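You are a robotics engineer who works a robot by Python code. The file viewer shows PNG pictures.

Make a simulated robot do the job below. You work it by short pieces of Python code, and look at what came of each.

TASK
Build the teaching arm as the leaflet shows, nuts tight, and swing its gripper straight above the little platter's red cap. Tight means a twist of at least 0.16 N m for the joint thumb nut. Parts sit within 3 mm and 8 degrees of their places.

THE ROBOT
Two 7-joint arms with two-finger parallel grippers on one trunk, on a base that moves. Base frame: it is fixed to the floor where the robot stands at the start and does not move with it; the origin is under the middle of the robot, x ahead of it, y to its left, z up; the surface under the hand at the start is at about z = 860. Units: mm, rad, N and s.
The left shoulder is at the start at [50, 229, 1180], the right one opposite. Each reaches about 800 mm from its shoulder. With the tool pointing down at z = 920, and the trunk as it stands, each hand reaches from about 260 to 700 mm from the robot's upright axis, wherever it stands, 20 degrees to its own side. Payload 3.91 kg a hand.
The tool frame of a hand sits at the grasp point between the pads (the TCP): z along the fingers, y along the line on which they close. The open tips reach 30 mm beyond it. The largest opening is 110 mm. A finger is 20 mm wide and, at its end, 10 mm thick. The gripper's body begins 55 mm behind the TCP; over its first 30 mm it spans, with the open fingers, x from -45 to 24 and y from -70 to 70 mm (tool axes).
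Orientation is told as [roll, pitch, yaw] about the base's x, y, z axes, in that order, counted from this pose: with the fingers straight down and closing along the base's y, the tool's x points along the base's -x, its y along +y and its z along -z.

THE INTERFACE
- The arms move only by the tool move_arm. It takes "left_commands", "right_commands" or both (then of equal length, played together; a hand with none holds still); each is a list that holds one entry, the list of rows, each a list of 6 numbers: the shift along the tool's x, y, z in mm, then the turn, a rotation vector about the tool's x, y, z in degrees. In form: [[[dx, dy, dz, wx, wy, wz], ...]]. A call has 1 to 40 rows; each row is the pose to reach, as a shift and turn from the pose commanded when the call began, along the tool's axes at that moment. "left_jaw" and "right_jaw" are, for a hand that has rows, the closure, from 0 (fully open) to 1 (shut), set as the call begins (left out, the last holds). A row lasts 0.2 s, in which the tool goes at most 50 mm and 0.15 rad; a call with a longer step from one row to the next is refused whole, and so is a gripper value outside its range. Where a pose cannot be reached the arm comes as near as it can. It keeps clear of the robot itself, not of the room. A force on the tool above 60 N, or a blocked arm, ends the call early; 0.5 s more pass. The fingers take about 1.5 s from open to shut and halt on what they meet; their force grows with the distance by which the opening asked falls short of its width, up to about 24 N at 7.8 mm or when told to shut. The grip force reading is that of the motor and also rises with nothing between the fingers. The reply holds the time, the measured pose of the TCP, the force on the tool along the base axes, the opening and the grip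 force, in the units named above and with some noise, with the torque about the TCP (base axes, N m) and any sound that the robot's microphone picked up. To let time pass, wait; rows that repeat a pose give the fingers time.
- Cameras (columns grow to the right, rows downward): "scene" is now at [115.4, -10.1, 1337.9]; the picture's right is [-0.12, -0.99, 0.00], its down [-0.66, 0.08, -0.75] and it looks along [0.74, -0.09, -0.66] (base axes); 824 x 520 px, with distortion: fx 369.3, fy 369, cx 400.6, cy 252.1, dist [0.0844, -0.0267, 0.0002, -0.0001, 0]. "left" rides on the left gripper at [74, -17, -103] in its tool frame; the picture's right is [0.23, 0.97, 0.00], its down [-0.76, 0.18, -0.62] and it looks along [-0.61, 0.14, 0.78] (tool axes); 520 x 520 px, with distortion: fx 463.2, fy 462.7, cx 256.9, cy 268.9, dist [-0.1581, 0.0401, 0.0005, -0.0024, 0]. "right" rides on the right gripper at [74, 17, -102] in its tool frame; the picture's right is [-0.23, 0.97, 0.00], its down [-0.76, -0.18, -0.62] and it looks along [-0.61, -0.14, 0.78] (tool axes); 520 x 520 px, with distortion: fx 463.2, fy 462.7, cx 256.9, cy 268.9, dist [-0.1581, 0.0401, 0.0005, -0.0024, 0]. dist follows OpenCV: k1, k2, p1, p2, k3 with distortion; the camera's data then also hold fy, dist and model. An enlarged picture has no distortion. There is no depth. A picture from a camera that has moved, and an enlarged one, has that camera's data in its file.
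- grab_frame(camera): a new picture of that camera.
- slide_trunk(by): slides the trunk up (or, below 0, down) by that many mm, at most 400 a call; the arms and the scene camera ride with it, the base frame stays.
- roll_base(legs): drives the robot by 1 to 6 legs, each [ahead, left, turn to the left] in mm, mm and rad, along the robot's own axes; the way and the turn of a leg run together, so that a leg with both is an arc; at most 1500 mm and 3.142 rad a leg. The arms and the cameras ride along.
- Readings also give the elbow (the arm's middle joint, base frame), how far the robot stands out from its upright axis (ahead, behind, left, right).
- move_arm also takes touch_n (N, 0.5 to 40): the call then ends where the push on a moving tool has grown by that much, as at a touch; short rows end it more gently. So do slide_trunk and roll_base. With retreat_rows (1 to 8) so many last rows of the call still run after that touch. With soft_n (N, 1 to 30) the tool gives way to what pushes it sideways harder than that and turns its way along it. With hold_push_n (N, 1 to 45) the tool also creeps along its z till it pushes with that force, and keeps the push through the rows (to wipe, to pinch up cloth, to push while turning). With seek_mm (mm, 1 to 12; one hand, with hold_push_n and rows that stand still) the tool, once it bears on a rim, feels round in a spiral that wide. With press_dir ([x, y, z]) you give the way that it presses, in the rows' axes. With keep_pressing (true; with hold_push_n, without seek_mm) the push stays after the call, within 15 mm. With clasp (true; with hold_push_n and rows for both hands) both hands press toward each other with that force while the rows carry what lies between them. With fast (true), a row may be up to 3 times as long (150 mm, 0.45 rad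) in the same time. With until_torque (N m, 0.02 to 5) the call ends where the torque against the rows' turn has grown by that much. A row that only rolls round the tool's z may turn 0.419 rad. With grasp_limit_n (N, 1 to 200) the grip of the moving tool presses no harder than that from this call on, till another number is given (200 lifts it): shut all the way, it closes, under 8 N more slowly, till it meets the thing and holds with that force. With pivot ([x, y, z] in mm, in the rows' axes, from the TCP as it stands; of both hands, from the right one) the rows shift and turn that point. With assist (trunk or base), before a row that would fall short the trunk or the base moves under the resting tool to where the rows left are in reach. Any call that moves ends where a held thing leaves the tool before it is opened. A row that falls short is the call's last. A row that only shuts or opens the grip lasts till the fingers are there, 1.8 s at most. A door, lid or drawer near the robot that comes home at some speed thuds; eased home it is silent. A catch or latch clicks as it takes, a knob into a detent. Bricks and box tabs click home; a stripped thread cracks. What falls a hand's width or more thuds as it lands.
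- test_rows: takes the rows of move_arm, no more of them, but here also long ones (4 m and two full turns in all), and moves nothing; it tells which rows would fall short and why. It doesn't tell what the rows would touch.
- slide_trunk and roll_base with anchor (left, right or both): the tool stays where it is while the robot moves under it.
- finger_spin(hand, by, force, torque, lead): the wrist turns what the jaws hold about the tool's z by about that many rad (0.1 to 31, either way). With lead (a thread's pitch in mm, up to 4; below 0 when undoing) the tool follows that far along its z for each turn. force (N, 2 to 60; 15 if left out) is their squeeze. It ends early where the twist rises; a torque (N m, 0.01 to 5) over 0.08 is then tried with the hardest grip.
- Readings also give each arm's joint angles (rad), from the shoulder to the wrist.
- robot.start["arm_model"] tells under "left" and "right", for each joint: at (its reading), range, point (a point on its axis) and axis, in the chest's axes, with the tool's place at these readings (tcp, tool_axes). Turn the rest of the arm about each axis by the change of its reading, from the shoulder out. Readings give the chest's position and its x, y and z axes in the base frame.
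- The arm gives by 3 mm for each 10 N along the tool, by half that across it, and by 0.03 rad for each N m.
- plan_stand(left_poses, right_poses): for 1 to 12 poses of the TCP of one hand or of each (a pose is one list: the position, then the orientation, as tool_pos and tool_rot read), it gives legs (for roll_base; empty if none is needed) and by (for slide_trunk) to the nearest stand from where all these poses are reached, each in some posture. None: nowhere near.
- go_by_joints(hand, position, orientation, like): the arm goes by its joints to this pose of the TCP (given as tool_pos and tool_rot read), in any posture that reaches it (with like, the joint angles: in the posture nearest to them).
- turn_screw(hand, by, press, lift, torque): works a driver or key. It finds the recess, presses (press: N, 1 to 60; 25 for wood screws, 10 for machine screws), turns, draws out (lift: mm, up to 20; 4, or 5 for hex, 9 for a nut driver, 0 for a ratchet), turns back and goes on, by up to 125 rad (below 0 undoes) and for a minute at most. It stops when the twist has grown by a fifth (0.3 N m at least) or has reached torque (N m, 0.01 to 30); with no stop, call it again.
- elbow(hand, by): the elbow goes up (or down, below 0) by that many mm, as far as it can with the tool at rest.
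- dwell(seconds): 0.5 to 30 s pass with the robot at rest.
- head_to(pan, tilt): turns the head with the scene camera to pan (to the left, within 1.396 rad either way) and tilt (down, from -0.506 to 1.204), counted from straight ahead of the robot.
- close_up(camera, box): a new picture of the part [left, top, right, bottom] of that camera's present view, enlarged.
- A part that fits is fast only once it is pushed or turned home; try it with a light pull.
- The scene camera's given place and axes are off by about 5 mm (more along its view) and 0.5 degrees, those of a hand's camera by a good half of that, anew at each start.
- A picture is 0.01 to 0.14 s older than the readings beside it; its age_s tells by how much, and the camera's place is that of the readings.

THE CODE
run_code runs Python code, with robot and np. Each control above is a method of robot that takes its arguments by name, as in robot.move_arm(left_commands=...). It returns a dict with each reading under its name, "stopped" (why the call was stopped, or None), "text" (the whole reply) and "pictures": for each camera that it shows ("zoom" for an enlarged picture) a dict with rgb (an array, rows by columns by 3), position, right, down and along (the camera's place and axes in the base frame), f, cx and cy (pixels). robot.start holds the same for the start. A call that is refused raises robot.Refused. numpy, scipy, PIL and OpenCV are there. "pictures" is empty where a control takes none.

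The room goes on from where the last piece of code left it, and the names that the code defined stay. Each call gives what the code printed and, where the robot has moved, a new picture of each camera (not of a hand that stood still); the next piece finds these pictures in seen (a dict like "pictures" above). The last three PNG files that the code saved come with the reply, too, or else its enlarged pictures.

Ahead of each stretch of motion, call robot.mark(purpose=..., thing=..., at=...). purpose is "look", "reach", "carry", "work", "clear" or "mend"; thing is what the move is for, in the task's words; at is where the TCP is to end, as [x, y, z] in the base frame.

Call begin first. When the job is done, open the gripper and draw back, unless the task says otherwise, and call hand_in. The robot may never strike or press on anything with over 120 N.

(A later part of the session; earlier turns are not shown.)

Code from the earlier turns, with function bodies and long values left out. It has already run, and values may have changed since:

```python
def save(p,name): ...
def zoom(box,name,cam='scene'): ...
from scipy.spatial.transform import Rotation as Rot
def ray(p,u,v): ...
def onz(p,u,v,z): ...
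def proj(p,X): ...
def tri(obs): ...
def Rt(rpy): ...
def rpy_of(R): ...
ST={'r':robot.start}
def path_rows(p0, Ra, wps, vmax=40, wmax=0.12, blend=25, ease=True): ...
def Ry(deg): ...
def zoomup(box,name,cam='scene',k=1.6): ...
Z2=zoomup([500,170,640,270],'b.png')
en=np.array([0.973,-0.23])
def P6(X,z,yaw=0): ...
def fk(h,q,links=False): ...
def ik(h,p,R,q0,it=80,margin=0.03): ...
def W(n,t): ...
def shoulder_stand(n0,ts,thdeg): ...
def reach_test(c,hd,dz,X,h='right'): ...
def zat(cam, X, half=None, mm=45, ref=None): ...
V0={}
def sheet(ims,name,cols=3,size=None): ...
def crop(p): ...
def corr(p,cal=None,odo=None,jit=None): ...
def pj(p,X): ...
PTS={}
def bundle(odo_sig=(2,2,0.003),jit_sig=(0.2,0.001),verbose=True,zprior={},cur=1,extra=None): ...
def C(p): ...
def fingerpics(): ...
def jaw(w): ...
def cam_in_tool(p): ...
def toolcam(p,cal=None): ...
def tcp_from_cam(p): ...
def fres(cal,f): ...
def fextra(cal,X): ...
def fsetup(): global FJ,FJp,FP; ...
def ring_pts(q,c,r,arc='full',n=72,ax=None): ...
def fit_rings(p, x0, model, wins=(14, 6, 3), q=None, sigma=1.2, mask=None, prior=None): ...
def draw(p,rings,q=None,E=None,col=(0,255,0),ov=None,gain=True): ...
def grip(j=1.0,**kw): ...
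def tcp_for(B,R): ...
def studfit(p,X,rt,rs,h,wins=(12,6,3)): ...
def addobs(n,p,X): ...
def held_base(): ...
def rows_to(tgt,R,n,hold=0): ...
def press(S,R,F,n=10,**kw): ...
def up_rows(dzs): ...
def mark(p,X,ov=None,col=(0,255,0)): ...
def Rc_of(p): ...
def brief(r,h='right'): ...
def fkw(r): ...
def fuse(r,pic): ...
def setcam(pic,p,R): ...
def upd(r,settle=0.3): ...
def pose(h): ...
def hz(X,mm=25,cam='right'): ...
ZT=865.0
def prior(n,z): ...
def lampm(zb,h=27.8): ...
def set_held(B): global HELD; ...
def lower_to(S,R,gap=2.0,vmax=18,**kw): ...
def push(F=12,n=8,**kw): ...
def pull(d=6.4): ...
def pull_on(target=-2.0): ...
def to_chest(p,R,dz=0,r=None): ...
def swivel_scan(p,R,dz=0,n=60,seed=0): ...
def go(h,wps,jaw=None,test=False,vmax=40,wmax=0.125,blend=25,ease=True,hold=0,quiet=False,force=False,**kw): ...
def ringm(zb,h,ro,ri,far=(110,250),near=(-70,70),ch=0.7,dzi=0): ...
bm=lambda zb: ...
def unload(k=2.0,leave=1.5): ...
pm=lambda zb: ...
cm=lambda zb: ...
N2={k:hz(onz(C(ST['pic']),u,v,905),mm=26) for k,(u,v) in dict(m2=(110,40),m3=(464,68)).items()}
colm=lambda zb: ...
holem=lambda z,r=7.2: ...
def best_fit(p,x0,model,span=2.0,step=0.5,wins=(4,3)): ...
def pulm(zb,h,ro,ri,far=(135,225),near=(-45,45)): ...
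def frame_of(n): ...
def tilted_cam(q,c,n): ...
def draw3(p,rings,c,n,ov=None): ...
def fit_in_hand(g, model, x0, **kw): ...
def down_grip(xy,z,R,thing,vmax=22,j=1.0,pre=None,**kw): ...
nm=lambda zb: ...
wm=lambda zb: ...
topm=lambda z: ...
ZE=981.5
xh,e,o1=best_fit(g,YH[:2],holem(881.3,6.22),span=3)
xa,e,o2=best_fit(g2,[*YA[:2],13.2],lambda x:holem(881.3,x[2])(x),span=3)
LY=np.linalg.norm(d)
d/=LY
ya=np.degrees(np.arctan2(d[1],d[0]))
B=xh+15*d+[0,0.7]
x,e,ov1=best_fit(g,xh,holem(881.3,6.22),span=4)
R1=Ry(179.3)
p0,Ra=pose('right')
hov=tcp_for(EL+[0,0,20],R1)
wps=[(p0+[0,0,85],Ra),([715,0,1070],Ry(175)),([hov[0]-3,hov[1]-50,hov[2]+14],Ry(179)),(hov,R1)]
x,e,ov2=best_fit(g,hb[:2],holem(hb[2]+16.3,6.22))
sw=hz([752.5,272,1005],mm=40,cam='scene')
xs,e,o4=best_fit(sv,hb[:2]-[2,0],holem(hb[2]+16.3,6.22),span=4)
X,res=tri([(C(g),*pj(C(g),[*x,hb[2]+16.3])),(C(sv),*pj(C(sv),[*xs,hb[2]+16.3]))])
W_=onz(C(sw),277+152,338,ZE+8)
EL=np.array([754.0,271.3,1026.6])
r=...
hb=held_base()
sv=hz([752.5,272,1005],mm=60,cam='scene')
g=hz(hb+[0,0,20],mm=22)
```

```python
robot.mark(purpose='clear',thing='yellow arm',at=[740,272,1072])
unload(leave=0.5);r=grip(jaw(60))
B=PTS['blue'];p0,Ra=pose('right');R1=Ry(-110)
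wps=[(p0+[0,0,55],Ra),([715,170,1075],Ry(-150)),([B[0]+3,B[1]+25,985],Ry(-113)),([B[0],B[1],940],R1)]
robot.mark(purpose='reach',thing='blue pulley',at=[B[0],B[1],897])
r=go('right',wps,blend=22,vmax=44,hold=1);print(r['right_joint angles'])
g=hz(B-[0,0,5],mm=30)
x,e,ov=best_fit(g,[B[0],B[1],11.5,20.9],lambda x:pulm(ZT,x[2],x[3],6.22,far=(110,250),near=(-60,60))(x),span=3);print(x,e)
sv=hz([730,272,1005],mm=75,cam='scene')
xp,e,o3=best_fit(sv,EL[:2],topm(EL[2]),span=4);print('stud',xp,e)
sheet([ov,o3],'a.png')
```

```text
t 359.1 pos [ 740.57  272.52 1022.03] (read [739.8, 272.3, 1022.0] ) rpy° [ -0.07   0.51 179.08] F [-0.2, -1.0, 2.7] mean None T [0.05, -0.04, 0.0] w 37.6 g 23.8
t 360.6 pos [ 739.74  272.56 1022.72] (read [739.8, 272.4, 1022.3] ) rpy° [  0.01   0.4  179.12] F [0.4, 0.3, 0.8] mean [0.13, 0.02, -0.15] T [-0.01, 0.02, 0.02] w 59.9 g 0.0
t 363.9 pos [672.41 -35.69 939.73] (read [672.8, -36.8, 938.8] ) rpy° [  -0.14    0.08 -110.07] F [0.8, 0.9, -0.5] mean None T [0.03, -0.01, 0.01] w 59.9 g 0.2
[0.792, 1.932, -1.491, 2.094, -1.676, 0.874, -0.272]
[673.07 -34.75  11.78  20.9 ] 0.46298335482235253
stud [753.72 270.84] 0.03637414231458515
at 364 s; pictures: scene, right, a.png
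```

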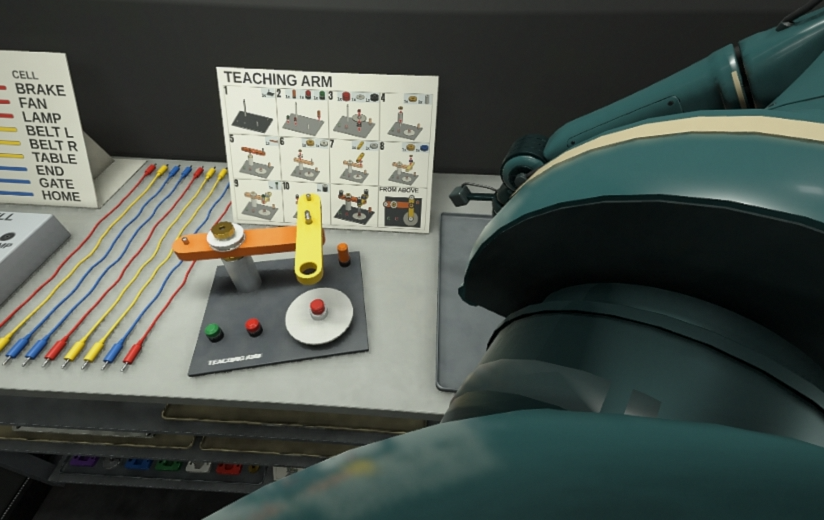

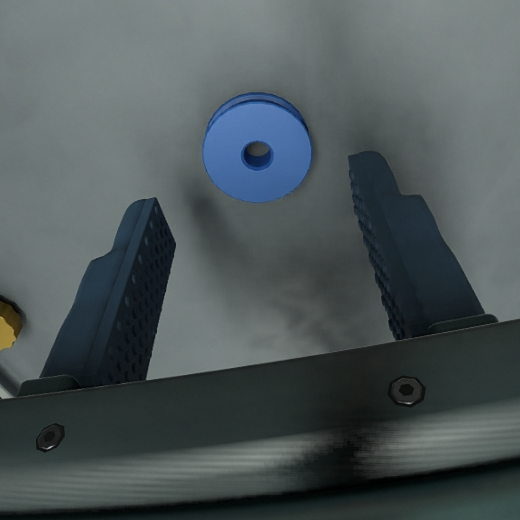

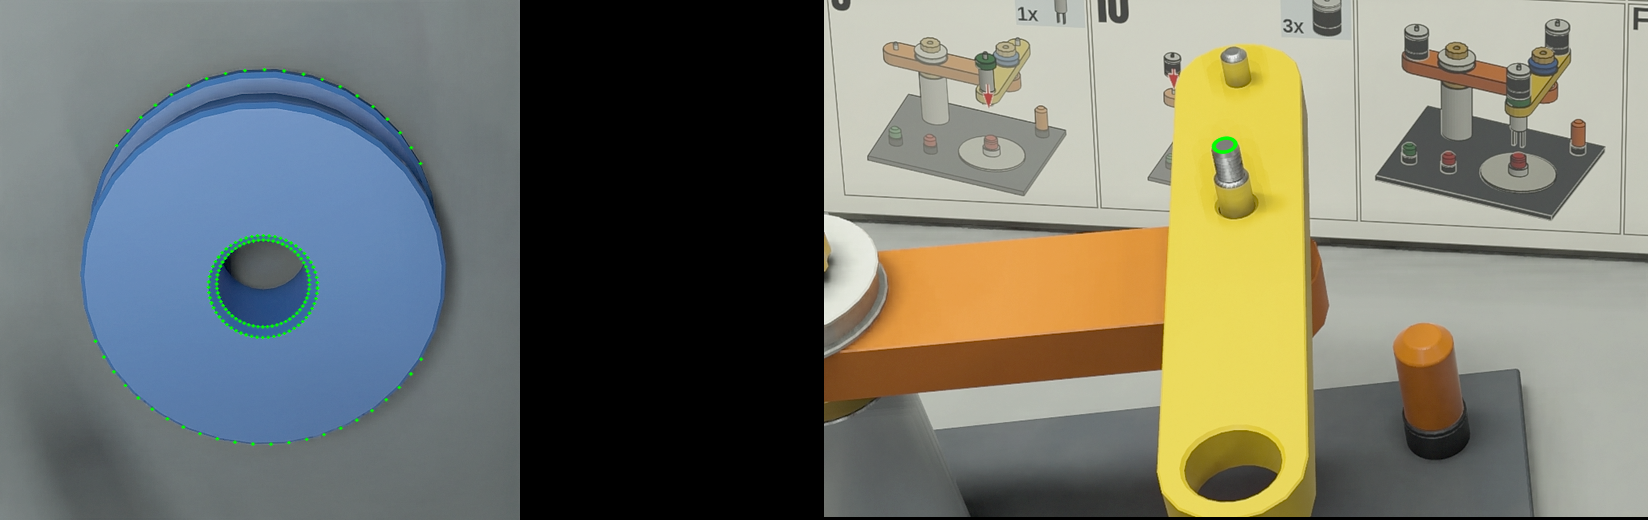

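```python
xc=x.copy();wm=lambda zb:pulm(zb,11.8,20.9,6.22)
down_grip(xc,ZT+31.8,R1,'blue pulley',vmax=18)
g=hz([xc[0],xc[1],ZT+6],mm=30)
x,e,ov1=best_fit(g,xc[:2],wm(ZT),span=3);print(x,e);set_held([*x,ZT])
EL=np.array([753.8,271.0,1026.6]);R1=Ry(-160);p0,Ra=pose('right');ZY=1005.0
hov=tcp_for(EL+[0,0,20],R1)
robot.mark(purpose='carry',thing='blue pulley',at=tcp_for([EL[0],EL[1],ZY],R1).tolist())
wps=[(p0+[0,0,80],Ra),([hov[0]-15,hov[1]-75,hov[2]+12],Ry(-152)),(hov,R1)]
r=go('right',wps,blend=45,vmax=42,hold=1);hb=held_base();print(r['right_joint angles'],hb)
g=hz(hb+[0,0,4],mm=32);x,e,ov2=best_fit(g,hb[:2],wm(hb[2]));print(x,e)
sv=hz(EL+[0,0,15],mm=45,cam='scene')
xs,e,o4=best_fit(sv,hb[:2],holem(hb[2]+11.8,6.22),span=4);print('by scene',xs,e)
X,res=tri([(C(g),*pj(C(g),[*x,hb[2]+11.8])),(C(sv),*pj(C(sv),[*xs,hb[2]+11.8]))]);print(X,res,hb[2]+11.8)
sheet([ov2,draw(sv,topm(EL[2])(EL),ov=o4)[:,152:672]],'a.png')
```

```text
t 366.0 pos [674.96 -34.13 895.33] (read [674.6, -35.1, 895.1] ) rpy° [  -0.08    0.01 -110.11] F [0.3, 0.3, 0.2] mean [0.09, -0.01, 0.09] T [-0.01, 0.01, 0.0] w 40.6 g 24.1
[675.03 -34.35] 0.48090736615636076
held [-0.19  0.18 30.33]
t 369.0 pos [ 752.47  272.35 1077.5 ] (read [752.4, 272.3, 1078.2] ) rpy° [   0.17   -0.14 -159.92] F [-0.1, 0.0, -0.1] mean None T [-0.01, -0.02, 0.01] w 40.6 g 23.6
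[1.196, 0.963, -1.011, 1.662, -1.765, 1.836, 1.0] [ 752.32  272.   1047.17]
[752.4  272.08] 0.5353843439621773
by scene [750.46 271.12] 0.4485554155838696
[ 751.8   271.67 1057.95] [0.34, 0.34] 1058.9671548488225
at 369 s; pictures: scene, right, a.png
```

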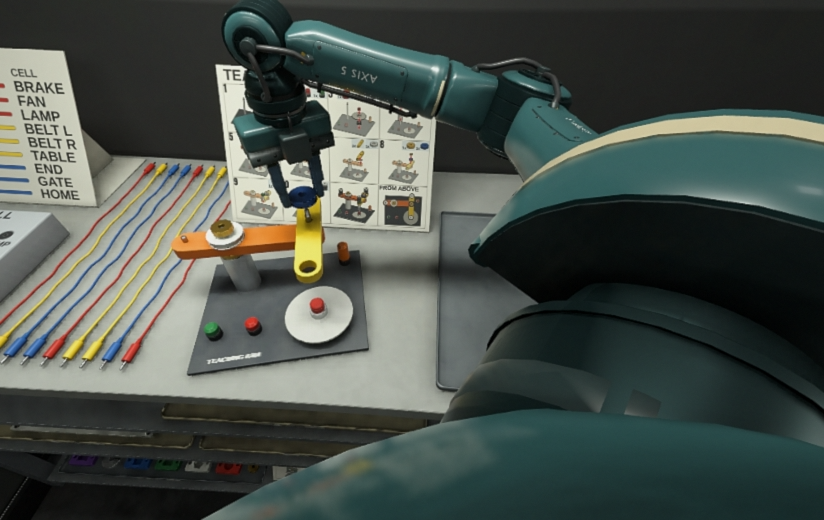

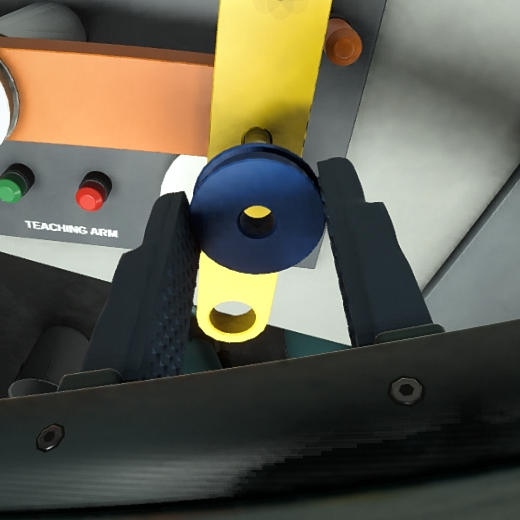

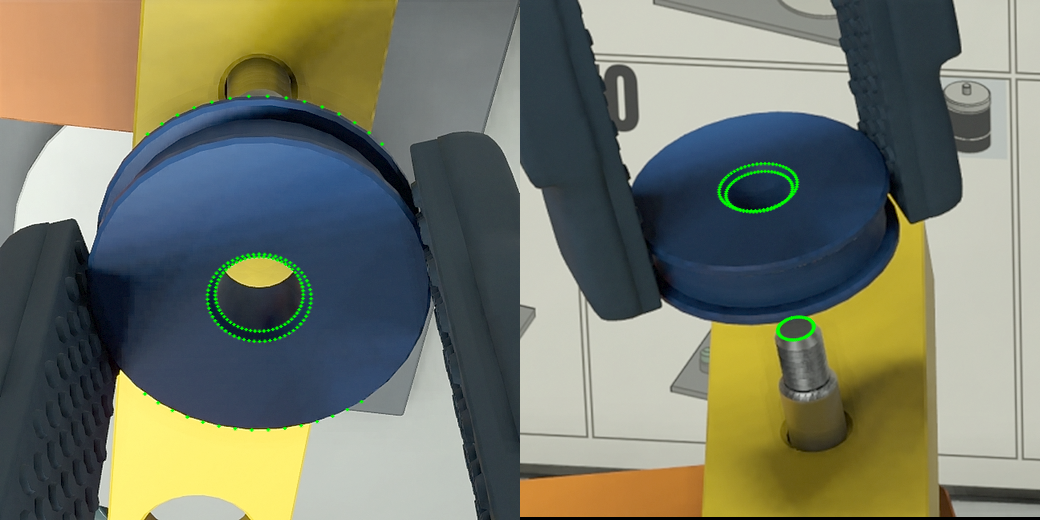

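```python
set_held([751.9,271.7,hb[2]-0.7])
robot.mark(purpose='work',thing='blue pulley',at=tcp_for([EL[0],EL[1],ZY],R1).tolist())
r=go('right',[(tcp_for(EL+[0,0,7],R1),R1),(tcp_for([EL[0],EL[1]+0.3,ZY+5],R1),R1)],vmax=4.5,touch_n=5,blend=4);print(held_base())
assert not r['stopped']
r=push(5,5)
assert abs(held_base()[2]-ZY)<2.5
robot.mark(purpose='clear',thing='blue pulley',at=[753,272,1075])
unload(leave=0.8);r=grip(jaw(54))
B=prior('nut1',ZT+14.3);print(B)
p0,Ra=pose('right')
for yw in(-60,-90,-120):
    R1=Ry(yw)
    wps=[(p0+[0,0,42],Ra),([680,170,1070],Ry(-150)),([570,-10,985],Ry(yw-5)),([B[0]+8,B[1],940],R1),([B[0],B[1],925],R1),([B[0],B[1],899],R1)]
    go('right',wps,blend=22,vmax=44,test=True)
sv=hz([753,272,1015],mm=40,cam='scene');sheet([crop(sv)],'a.png')
```

```text
held [-0.69  0.32 31.03]
t 371.7 pos [ 754.5   271.6  1044.69] (read [754.3, 270.5, 1044.1] ) rpy° [  -0.04    0.03 -159.79] F [-0.3, -0.2, 0.0] mean None T [-0.02, -0.02, 0.02] w 40.6 g 23.9
STOPPED stopped in row 11 (right hand): the force on the tool changed by as much as was asked; the commanded pose now lies on the row's line, as far along as the tool got
  > stopped in row 11 (right hand): the force on the tool changed by as much as was asked; the commanded pose now lies on the row's line, as far along as the tool got
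[ 753.97  271.09 1013.66]
Traceback (most recent call last):
  File "code90", line 5, in <module>
    assert not r['stopped']
           ^^^^^^^^^^^^^^^^
AssertionError
at 372 s; pictures: scene, right
```

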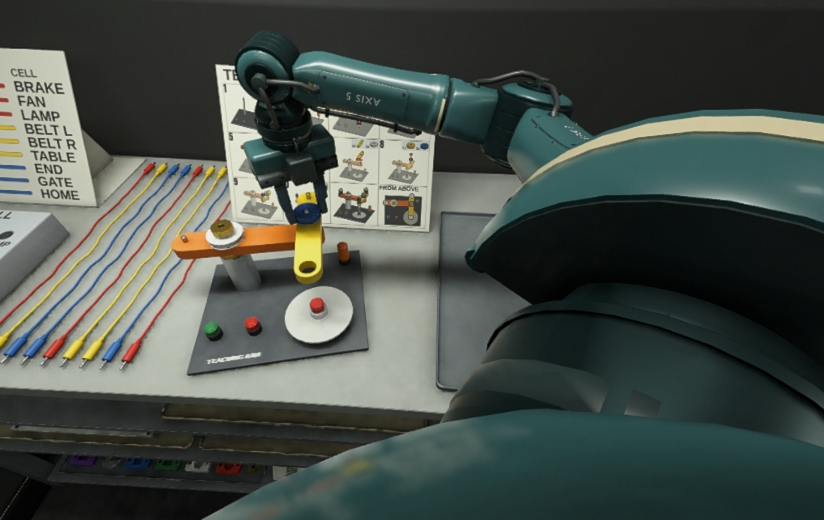

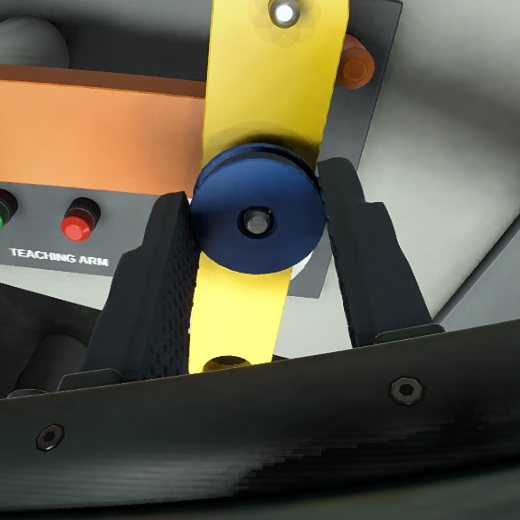

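```python
r=push(5,6)
assert abs(held_base()[2]-ZY)<2.5
robot.mark(purpose='clear',thing='blue pulley',at=[753,272,1075])
unload(leave=0.8);r=grip(jaw(54))
B=prior('nut1',ZT+14.3);print(B)
p0,Ra=pose('right')
for yw in(-60,-90,-120):
    R1=Ry(yw)
    wps=[(p0+[0,0,42],Ra),([680,170,1070],Ry(-150)),([570,-10,985],Ry(yw-5)),([B[0]+8,B[1],940],R1),([B[0],B[1],925],R1),([B[0],B[1],899],R1)]
    go('right',wps,blend=22,vmax=44,test=True)
sv=hz([753,272,1015],mm=40,cam='scene');sheet([crop(sv)],'a.png')
```

```text
t 373.1 pos [ 754.45  271.45 1035.7 ] (read [754.4, 270.8, 1035.2] ) rpy° [  -0.19    0.39 -159.85] F [0.5, 1.0, 5.4] mean [0.16, 0.42, 1.32] T [0.14, 0.04, -0.01] w 40.6 g 23.8
part base [ 754.08  271.08 1004.66]
t 373.6 pos [ 754.19  270.7  1035.62] (read [754.5, 270.8, 1035.4] ) rpy° [  -0.11    0.15 -159.79] F [-0.7, 1.2, 2.8] mean None T [0.07, 0.01, -0.02] w 40.6 g 24.2
t 374.4 pos [ 753.75  271.36 1034.93] (read [753.9, 270.8, 1034.9] ) rpy° [  -0.09    0.21 -159.86] F [0.8, 0.2, -0.1] mean [0.09, 0.16, 1.02] T [0.0, 0.01, -0.04] w 53.9 g 0.0
[500.99 -34.82 879.3 ]
21 right hand would fall short: row 16, 17, 18, 19, 20, 21 (row 16: joint 4 at its end (1 is at the shoulder); short by 11.0 mm and 0.052 rad; another posture of the arm reaches the last pose; with assist the robot looks for a place from which the rows are in reach)
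17 right hand would fall short: row 13, 14, 15, 16, 17 (row 13: joint 4 at its end (1 is at the shoulder); short by 29.0 mm and 0.105 rad; another posture of the arm reaches the last pose; with assist the robot looks for a place from which the rows are in reach)
14 right hand would fall short: row 10, 11, 12, 13, 14 (row 10: joint 4 at its end (1 is at the shoulder); short by 22.0 mm and 0.035 rad; another posture of the arm reaches the last pose; with assist the robot looks for a place from which the rows are in reach)
at 374 s; pictures: scene, right, a.png
```

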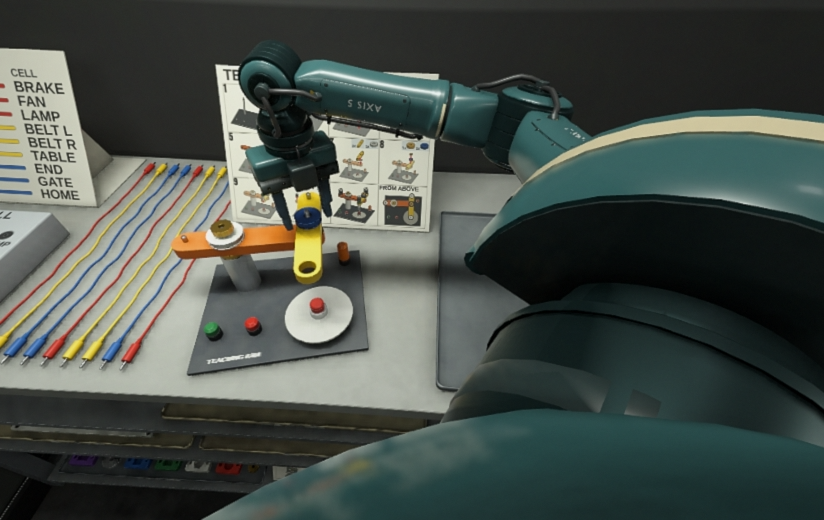

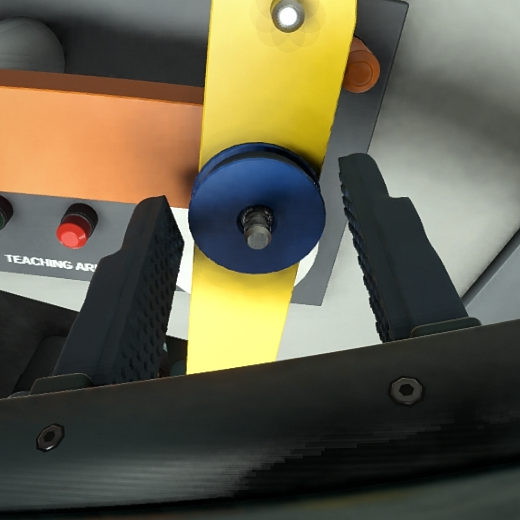

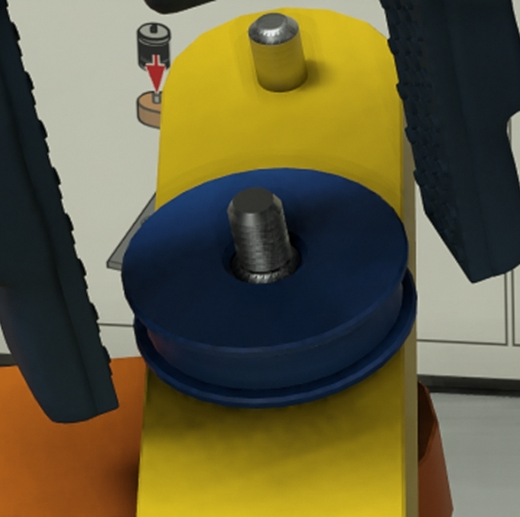

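```python
print(ST['r']['trunk travel left (down, up)'],ST['r']['chest position'])
def shoulder():
    r=ST['r'];return np.array(r['chest position'])+np.array(r['chest axes']).T@np.array([50,-229,0.])
sh=shoulder();u=(B-sh)[:2];print(sh,np.linalg.norm(u));u/=np.linalg.norm(u);u=np.r_[u,0]
dz=np.array([0,0,27.])
for yw in(-33,-70,-110):
    R1=Ry(yw);Bq=np.array([B[0],B[1],0])
    wps=[(p0+[0,0,15],Ra),(np.array([690,170,1070])-dz,Ry(-150)),(Bq+u*80+[0,20,950]-dz,Ry(yw-5)),(Bq+u*14+[0,0,928]-dz,R1),(Bq+[0,0,912]-dz,R1),(Bq+[0,0,899]-dz,R1)]
    go('right',wps,blend=22,vmax=44,test=True)
```

```text
[-475.0, 28.0] [179.4, 187.4, 1254.6]
[ 370.44   51.6  1254.6 ] 156.56141227870202
23 every row is in reach
18 every row is in reach
14 every row is in reach
at 374 s; pictures: scene
```

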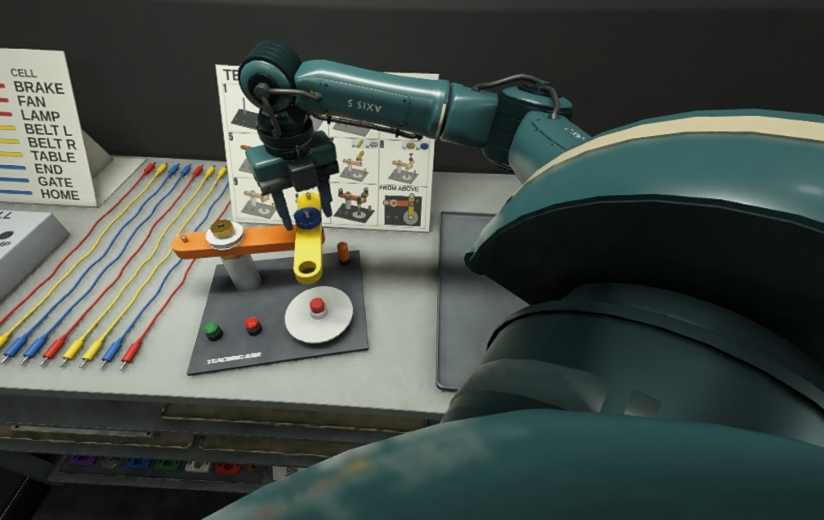

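```python
X=onz(C(V0['nut1']),264+152,447,877);print('front rim n',X[:2]@en,'nut n',B[:2]@en)
robot.mark(purpose='reach',thing='thumb nut',at=[B[0],B[1],899])
r=upd(robot.slide_trunk(by=27));brief(r);print(r['chest position'])
p0,Ra=pose('right');R1=Ry(-25)
wps=[(p0+[0,0,12],Ra),(np.array([690,170,1070]),Ry(-125)),(Bq+u*80+[0,20,952],Ry(-35)),(Bq+u*12+[0,0,929],R1)]
r=go('right',wps,blend=22,vmax=44,hold=1,wmax=0.135);print(r['right_joint angles'],r['chest position'])
g=hz(B-[0,0,5],mm=24)
xn,e,ov=best_fit(g,B[:2],lambda x:[([x[0],x[1],ZT+14.3],4.8,'full')],span=4);print(xn,e)
sheet([ov],'a.png',size=780)
```

```text
front rim n 464.50803813012334 nut n 495.47453757263867
t 375.4 pos [ 752.86  272.37 1061.58] (read [752.8, 272.0, 1060.9] ) rpy° [  -0.08    0.22 -159.88] F [-0.3, 0.3, -1.0] mean None T [-0.04, -0.01, 0.0] w 53.9 g 0.1
[179.5, 188.0, 1280.8]
t 380.0 pos [511.93 -42.74 929.67] (read [512.0, -43.0, 929.7] ) rpy° [ -0.02  -0.18 -24.86] F [-0.2, 0.2, -0.5] mean None T [0.01, 0.0, 0.0] w 53.9 g 0.1
[0.609, 2.004, -1.847, 2.489, -2.524, 0.641, -1.038] [178.9, 187.4, 1280.0]
[500.14 -35.23] 0.5661308461703263
at 380 s; pictures: scene, right, left, a.png
```

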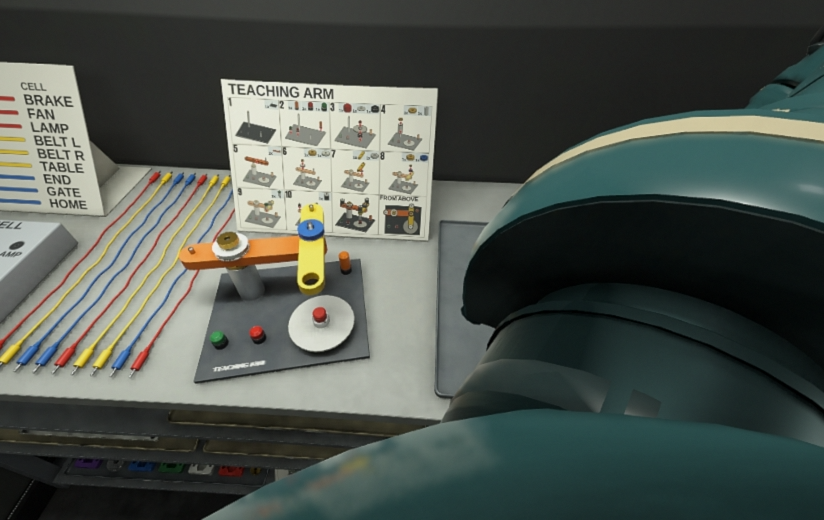

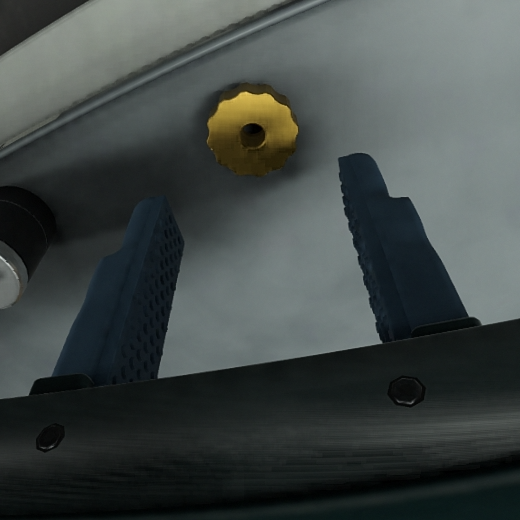

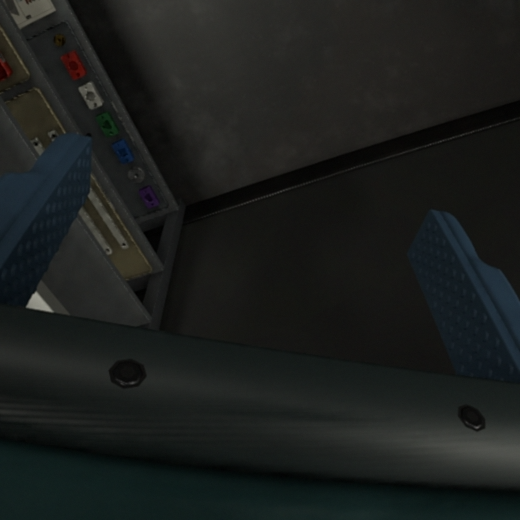

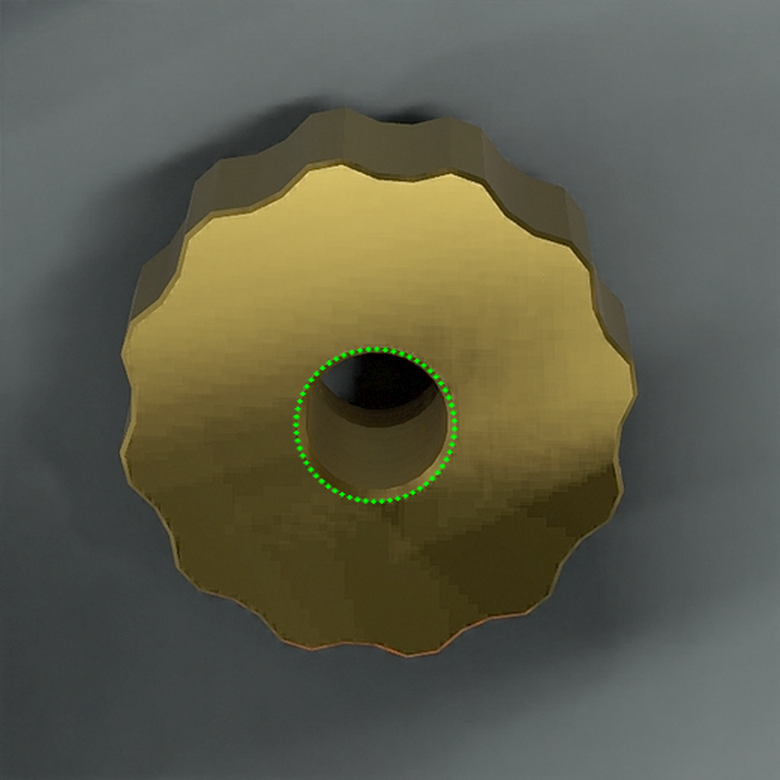

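```python
an=[]
for uu,vv in [(325,162),(466,175),(124,340),(124,470),(634,380),(618,505),(424,656),(294,645)]:
    d=onz(C(g),uu/1.5,vv/1.5,ZT+14)[:2]-xn[:2];an.append(np.arctan2(d[1],d[0])*12)
lobe=np.degrees(np.angle(np.mean(np.exp(1j*np.array(an))))/12);yw=((lobe+15-90)+20+15)%30-15-20;print(lobe,yw)
HN=14.3;R1=Ry(yw)
tgt=np.array([xn[0],xn[1],ZT+34.0])
r=go('right',[(tgt+u*2+[0,0,14],R1),(tgt,R1)],vmax=14,jaw=jaw(46),quiet=True);assert not r['stopped']
r=grip()
g=hz([xn[0],xn[1],ZT+10],mm=24)
x,e,ov1=best_fit(g,xn[:2],nm(ZT),span=3);print(x,e);set_held([*x,ZT])
R1=Ry(10);p0,Ra=pose('right')
hov=tcp_for(EL+[0,0,46],R1)
robot.mark(purpose='carry',thing='thumb nut',at=tcp_for(EL,R1).tolist())
wps=[(p0+u*4+[0,0,20],Ra),(p0+u*60+[15,25,55],Ra),([690,100,1080],Ry(-2)),([hov[0]-12,hov[1]-45,1118],Ry(8)),(hov,R1)]
r=go('right',wps,blend=30,vmax=42,hold=1);hb=held_base();print(r['right_joint angles'],hb)
g=hz(hb+[0,0,10],mm=24);x,e,ov2=best_fit(g,hb[:2],nm(hb[2]));print(x,e)
zg=hz(EL,mm=16);x2,e2,o2=best_fit(zg,EL[:2],topm(EL[2]),span=4);print('stud',x2,e2)
sv=hz(EL+[0,0,28],mm=45,cam='scene')
xs,e,o1=best_fit(sv,hb[:2]-[1.5,0],nm(hb[2]),span=5);print('nut by scene',xs,e)
xp,e,o_=best_fit(sv,EL[:2],topm(EL[2]),span=3);print('stud by scene',xp,e)
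print(tri([(C(g),*pj(C(g),[*x,hb[2]+HN])),(C(sv),*pj(C(sv),[*xs,hb[2]+HN]))]),hb[2]+HN)
print(tri([(C(zg),*pj(C(zg),[*x2,EL[2]])),(C(sv),*pj(C(sv),[*xp,EL[2]]))]))
sheet([ov2,o2,draw(sv,topm(EL[2])(xp),ov=o1)[:,152:672]],'a.png')
```

```text
2.1014480947258862 -12.898551905274118
t 381.8 pos [498.48 -34.67 900.01] (read [498.0, -35.0, 899.4] ) rpy° [  0.1    0.13 -13.13] F [0.5, -0.5, -1.1] mean [0.24, -0.4, 0.2] T [0.03, -0.02, 0.01] w 30.4 g 23.7
[499.27 -34.71] 0.5317769759654815
held [-0.86  0.08 35.01]
t 385.3 pos [ 754.07  270.1  1106.33] (read [753.7, 270.2, 1106.0] ) rpy° [-0.12  0.09 10.03] F [0.9, 0.8, -0.2] mean None T [0.02, 0.03, -0.02] w 30.4 g 23.8
[1.206, 0.974, -1.03, 1.658, -1.756, 1.822, -1.97] [ 754.87  270.24 1071.32]
[754.92 270.31] 0.5033338410276421
stud [752.74 270.79] 0.6006211451129106
nut by scene [753.47 269.87] 0.5314563395418044
stud by scene [752.37 270.74] 0.46813530764559563
(array([ 756.17,  270.25, 1083.64]), [0.02, 0.02]) 1085.6206597641872
(array([ 752.93,  270.8 , 1026.13]), [0.02, 0.02])
at 385 s; pictures: scene, right, a.png
```

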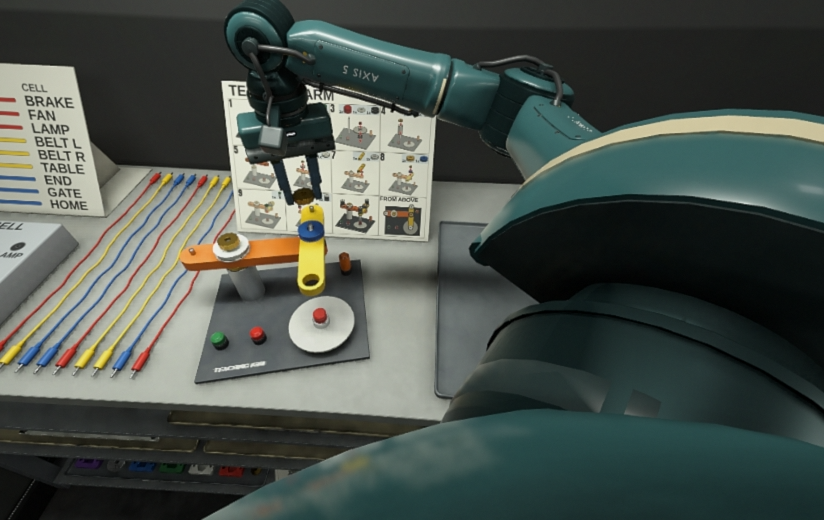

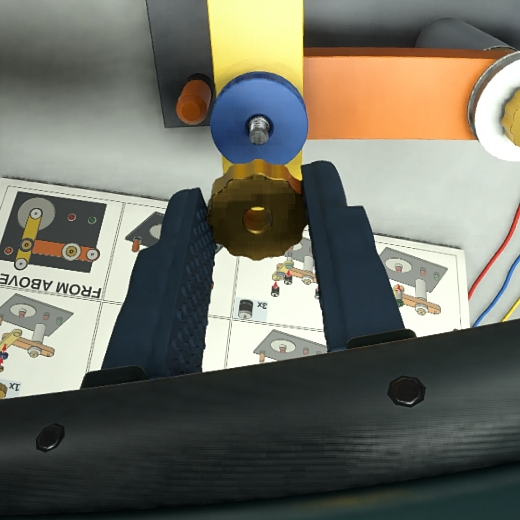

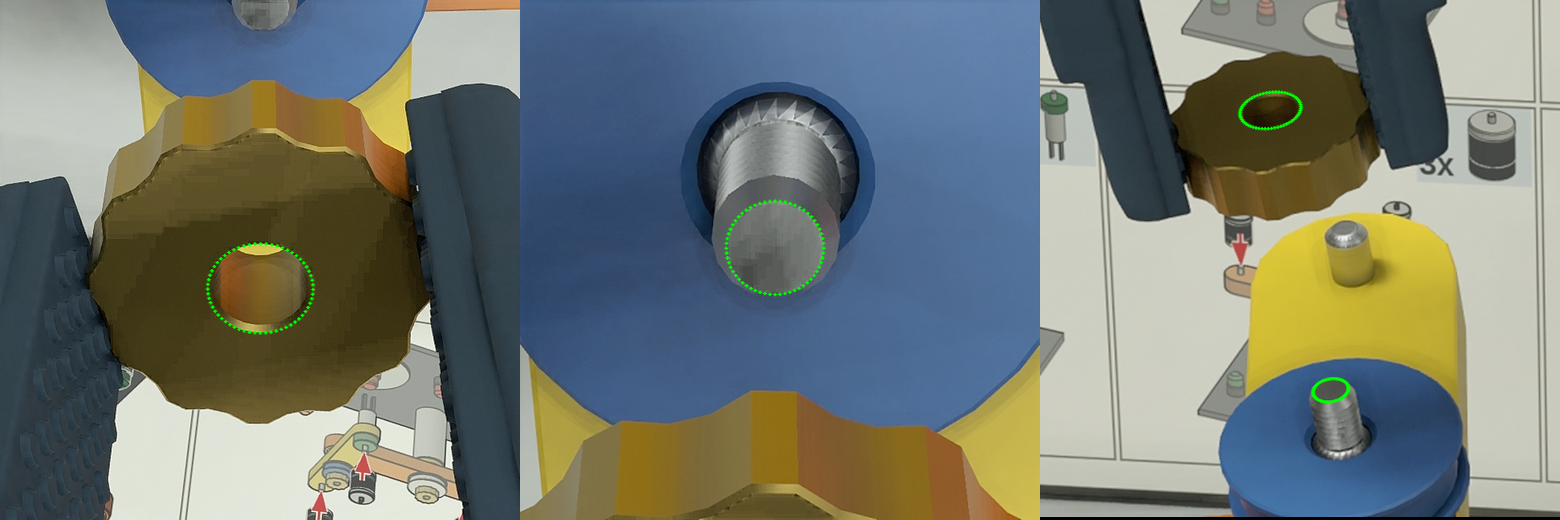

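```python
set_held([755.0,270.3,hb[2]])
EL=np.array([752.7,270.8,1026.3])
R1=Rot.from_euler('x',0.8,degrees=True).as_matrix()@Ry(10)
lower_to(EL,R1,gap=3,vmax=16)
robot.mark(purpose='work',thing='thumb nut',at=tcp_for(EL,R1).tolist())
r=push(5,7)
hb=held_base();g=hz(hb+[0,0,10],mm=24);sv=hz(EL+[0,0,5],mm=30,cam='scene')
x,e,ov2=best_fit(g,hb[:2],nm(hb[2]));print(x,e)
xs,e,o2=best_fit(sv,hb[:2],nm(hb[2]),span=4);print('nut by scene',xs,e,hb)
sheet([ov2,o2[:,152:672]],'a.png')
```

```text
held [-1.    0.11 35.01]
t 386.7 pos [ 751.76  269.79 1063.15] (read [750.7, 269.7, 1062.6] ) rpy° [ 0.56 -0.14  9.96] F [0.2, -0.2, -1.0] mean None T [-0.04, 0.01, 0.01] w 30.4 g 24.0
t 388.3 pos [ 751.66  270.24 1055.97] (read [751.4, 270.5, 1055.9] ) rpy° [ 0.87 -0.19  9.94] F [0.2, -1.5, 3.2] mean [0.06, -0.67, 1.57] T [0.11, 0.07, 0.0] w 30.4 g 23.4
part base [ 752.65  271.06 1020.97]
[752.54 270.78] 0.7483443951970139
nut by scene [752.42 270.28] 0.611117149357161 [ 752.65  271.06 1020.97]
at 388 s; pictures: scene, right, a.png
```

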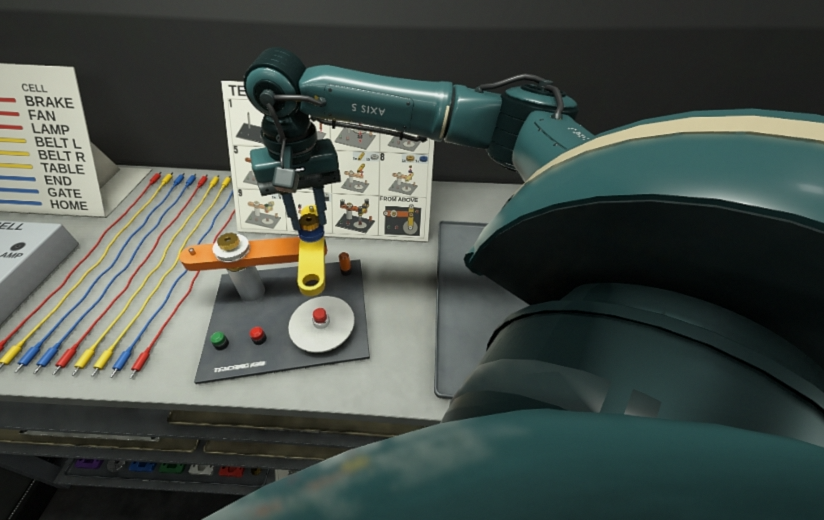

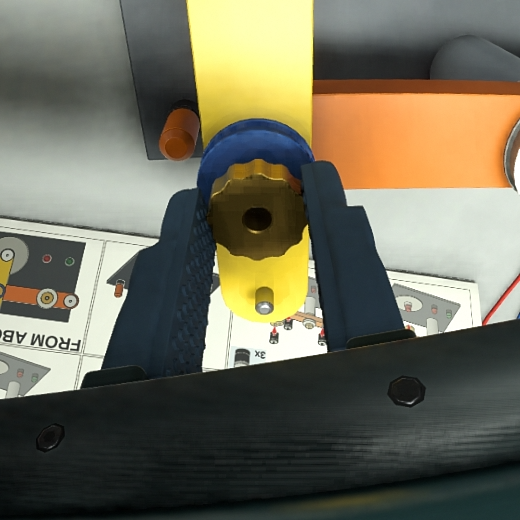

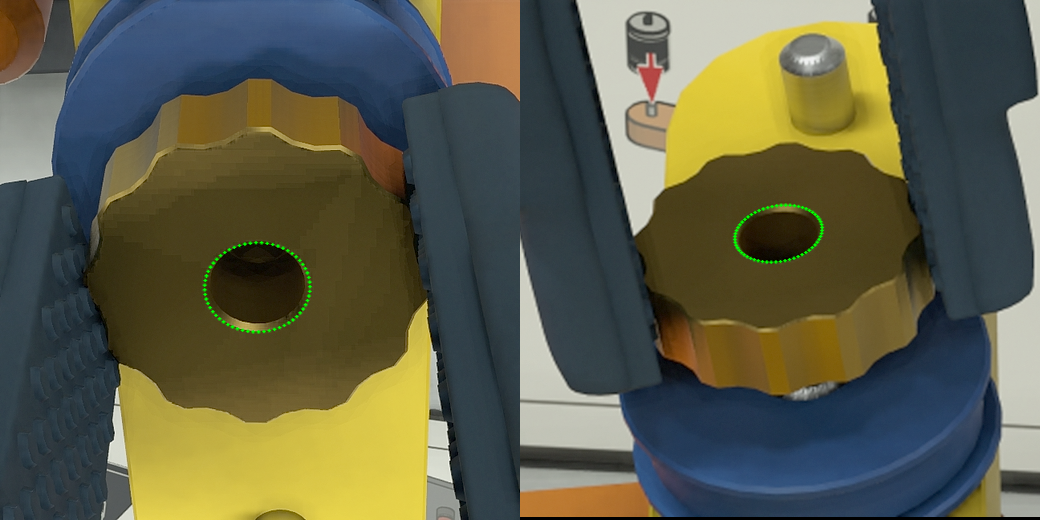

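```python
print([l for l in ST['r']['text'].split('\n') if 'allow' in l])
angs=np.degrees(np.cumsum([0,0.1,0.2]+[0.3]*13+[0.25,0.1]))
rows=[[0.,0.,0.,0.,0.,float(a)] for a in angs]
t=robot.test_rows(right_commands=[rows])['text'];print(t);assert 'every row' in t
z0=pose('right')[0][2]
r=upd(robot.move_arm(right_commands=[rows],hold_push_n=5,pivot=[-0.9,0.1,0.],until_torque=0.14))
brief(r);print(r['right_joint angles'],pose('right')[0][2]-z0)
assert not r['stopped']
robot.mark(purpose='work',thing='thumb nut',at=[752.7,270.8,1050.])
r=upd(robot.finger_spin(hand='right',by=30,force=15,torque=0.24,lead=1.25));brief(r);print(r['right_joint angles'],r['right_elbow'])
sv=hz(EL+[0,0,0],mm=30,cam='scene');g=hz(EL,mm=30)
sheet([g['rgb'],crop(sv)],'a.png')
```

```text
["right joints allow a turn about the tool's z of: [5.061, -1.047]"]
every row is in reach
t 392.3 pos [ 752.23  268.4  1055.52] (read [751.6, 268.8, 1055.5] ) rpy° [ -0.41  -0.71 109.55] F [-0.8, -2.3, 3.5] mean None T [-0.06, 0.15, 0.03] w 30.4 g 24.0
[0.881, 0.881, -0.716, 1.669, -1.974, 1.861, 2.508] -0.44755298624340867
t 459.4 pos [ 753.51  270.25 1052.96] (read [752.6, 270.1, 1053.2] ) rpy° [-0.36 -1.12 99.12] F [-0.1, 0.4, -0.5] mean [0.01, -0.09, 0.01] T [0.0, -0.04, 0.01] w 47.6 g 0.1
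  > fingers rolled: 19.024
  > strokes: 7
[0.908, 0.902, -0.766, 1.669, -1.948, 1.82, 2.702] [653.7, -9.6, 1168.2]
at 459 s; pictures: scene, right, a.png
```

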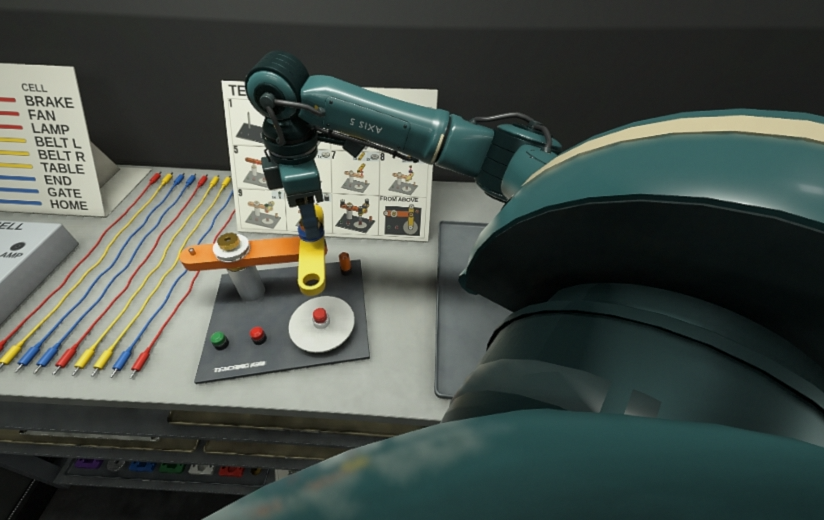

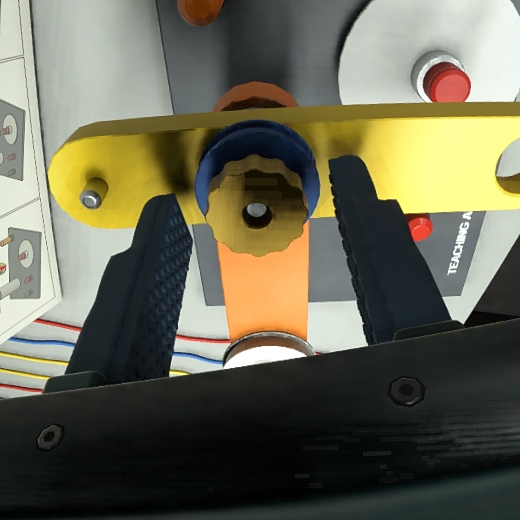

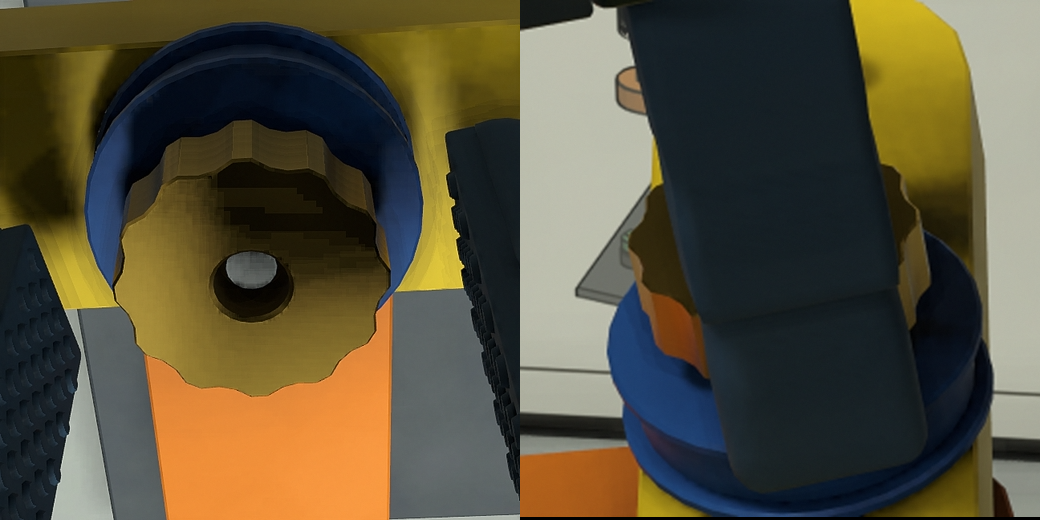

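```python
r=upd(robot.finger_spin(hand='right',by=18,force=15,torque=0.24,lead=1.25));brief(r);print(r['right_joint angles'],r['right_elbow'])
sv=hz(EL+[0,0,0],mm=30,cam='scene');g=hz(EL,mm=30)
sheet([g['rgb'],crop(sv)],'a.png')
```

```text
t 484.3 pos [ 749.12  268.45 1053.8 ] (read [748.3, 269.1, 1054.3] ) rpy° [ -0.71  -0.41 130.67] F [0.0, 0.2, -0.1] mean [0.3, 0.14, 0.02] T [-0.01, 0.03, 0.03] w 47.2 g 0.0
STOPPED the twist at the wrist rose to the torque asked for
  > fingers rolled: 2.758
  > strokes: 3
  > stopped: the twist at the wrist rose to the torque asked for
[0.935, 0.927, -0.819, 1.688, -1.92, 1.801, 2.176] [656.4, -13.8, 1177.4]
at 484 s; pictures: scene, right, a.png
```

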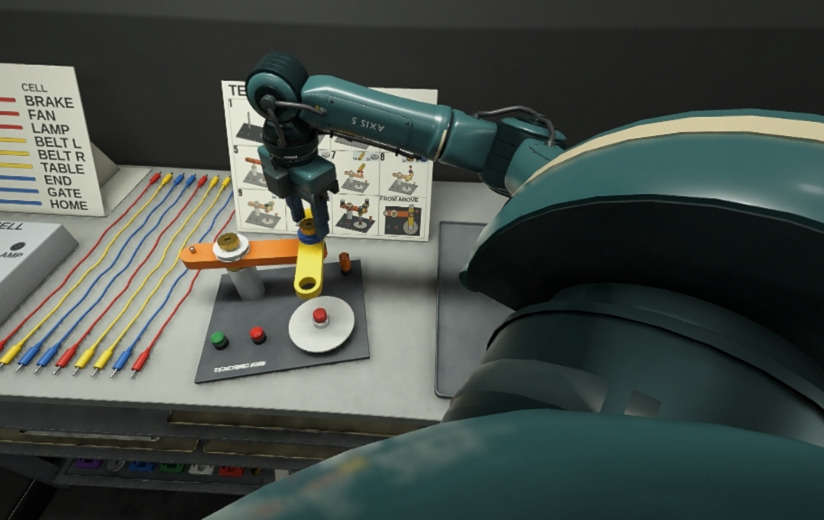

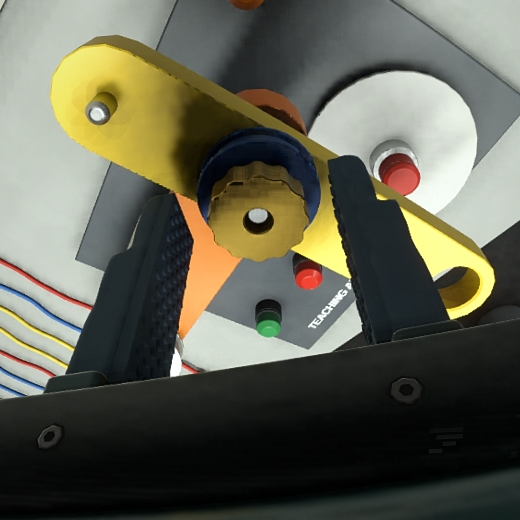

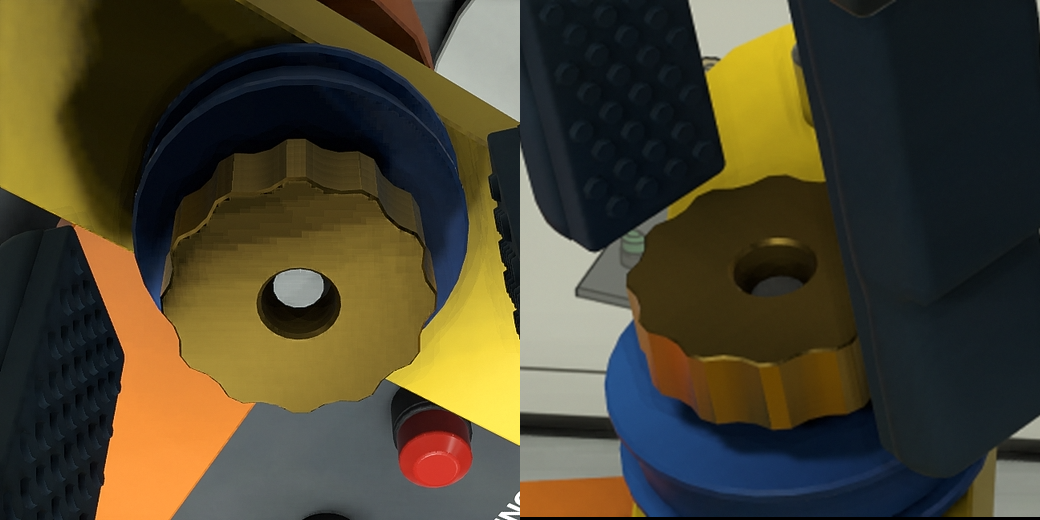

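```python
xg,e,ov=fit_rings(Z2,[*onz(C(Z2),499/1.6,322/1.6,ZT)[:2],16,45],lambda x:[([x[0],x[1],ZT+0.5],x[2],(-80,80)),([x[0],x[1],ZT+x[3]],x[2],(-70,70))],wins=(14,8,3));print(xg,e)
M3=tri([(C(N2['m3']),*pj(C(N2['m3']),onz(C(N2['m3']),260,260,905)))]*1+[(C(Z2),819/1.6,160/1.6)])[0]
sheet([ov,N2['m3']['rgb'],N2['m2']['rgb']],'a.png')
p0,Ra=pose('right');print(np.linalg.norm(xg[:2]-shoulder()[:2]))
for dz_ in (0,60):
  for yw in(-100,-140):
    R1=Ry(yw);G=np.array([xg[0],xg[1],dz_])
    wps=[(p0+[0,0,25],Ra),([720,0,1075+dz_],Ry(-170)),(G+[-5,30,1040],R1),(G+[0,0,1020],R1),(G+[0,0,960],R1)]
    go('right',wps,blend=22,vmax=44,test=True)
```

```text
[ 734.06 -399.36   16.75   49.32] 0.5097210455942326
578.4474919092045
23 every row is in reach
22 every row is in reach
23 every row is in reach
22 every row is in reach
at 484 s; pictures: scene
```

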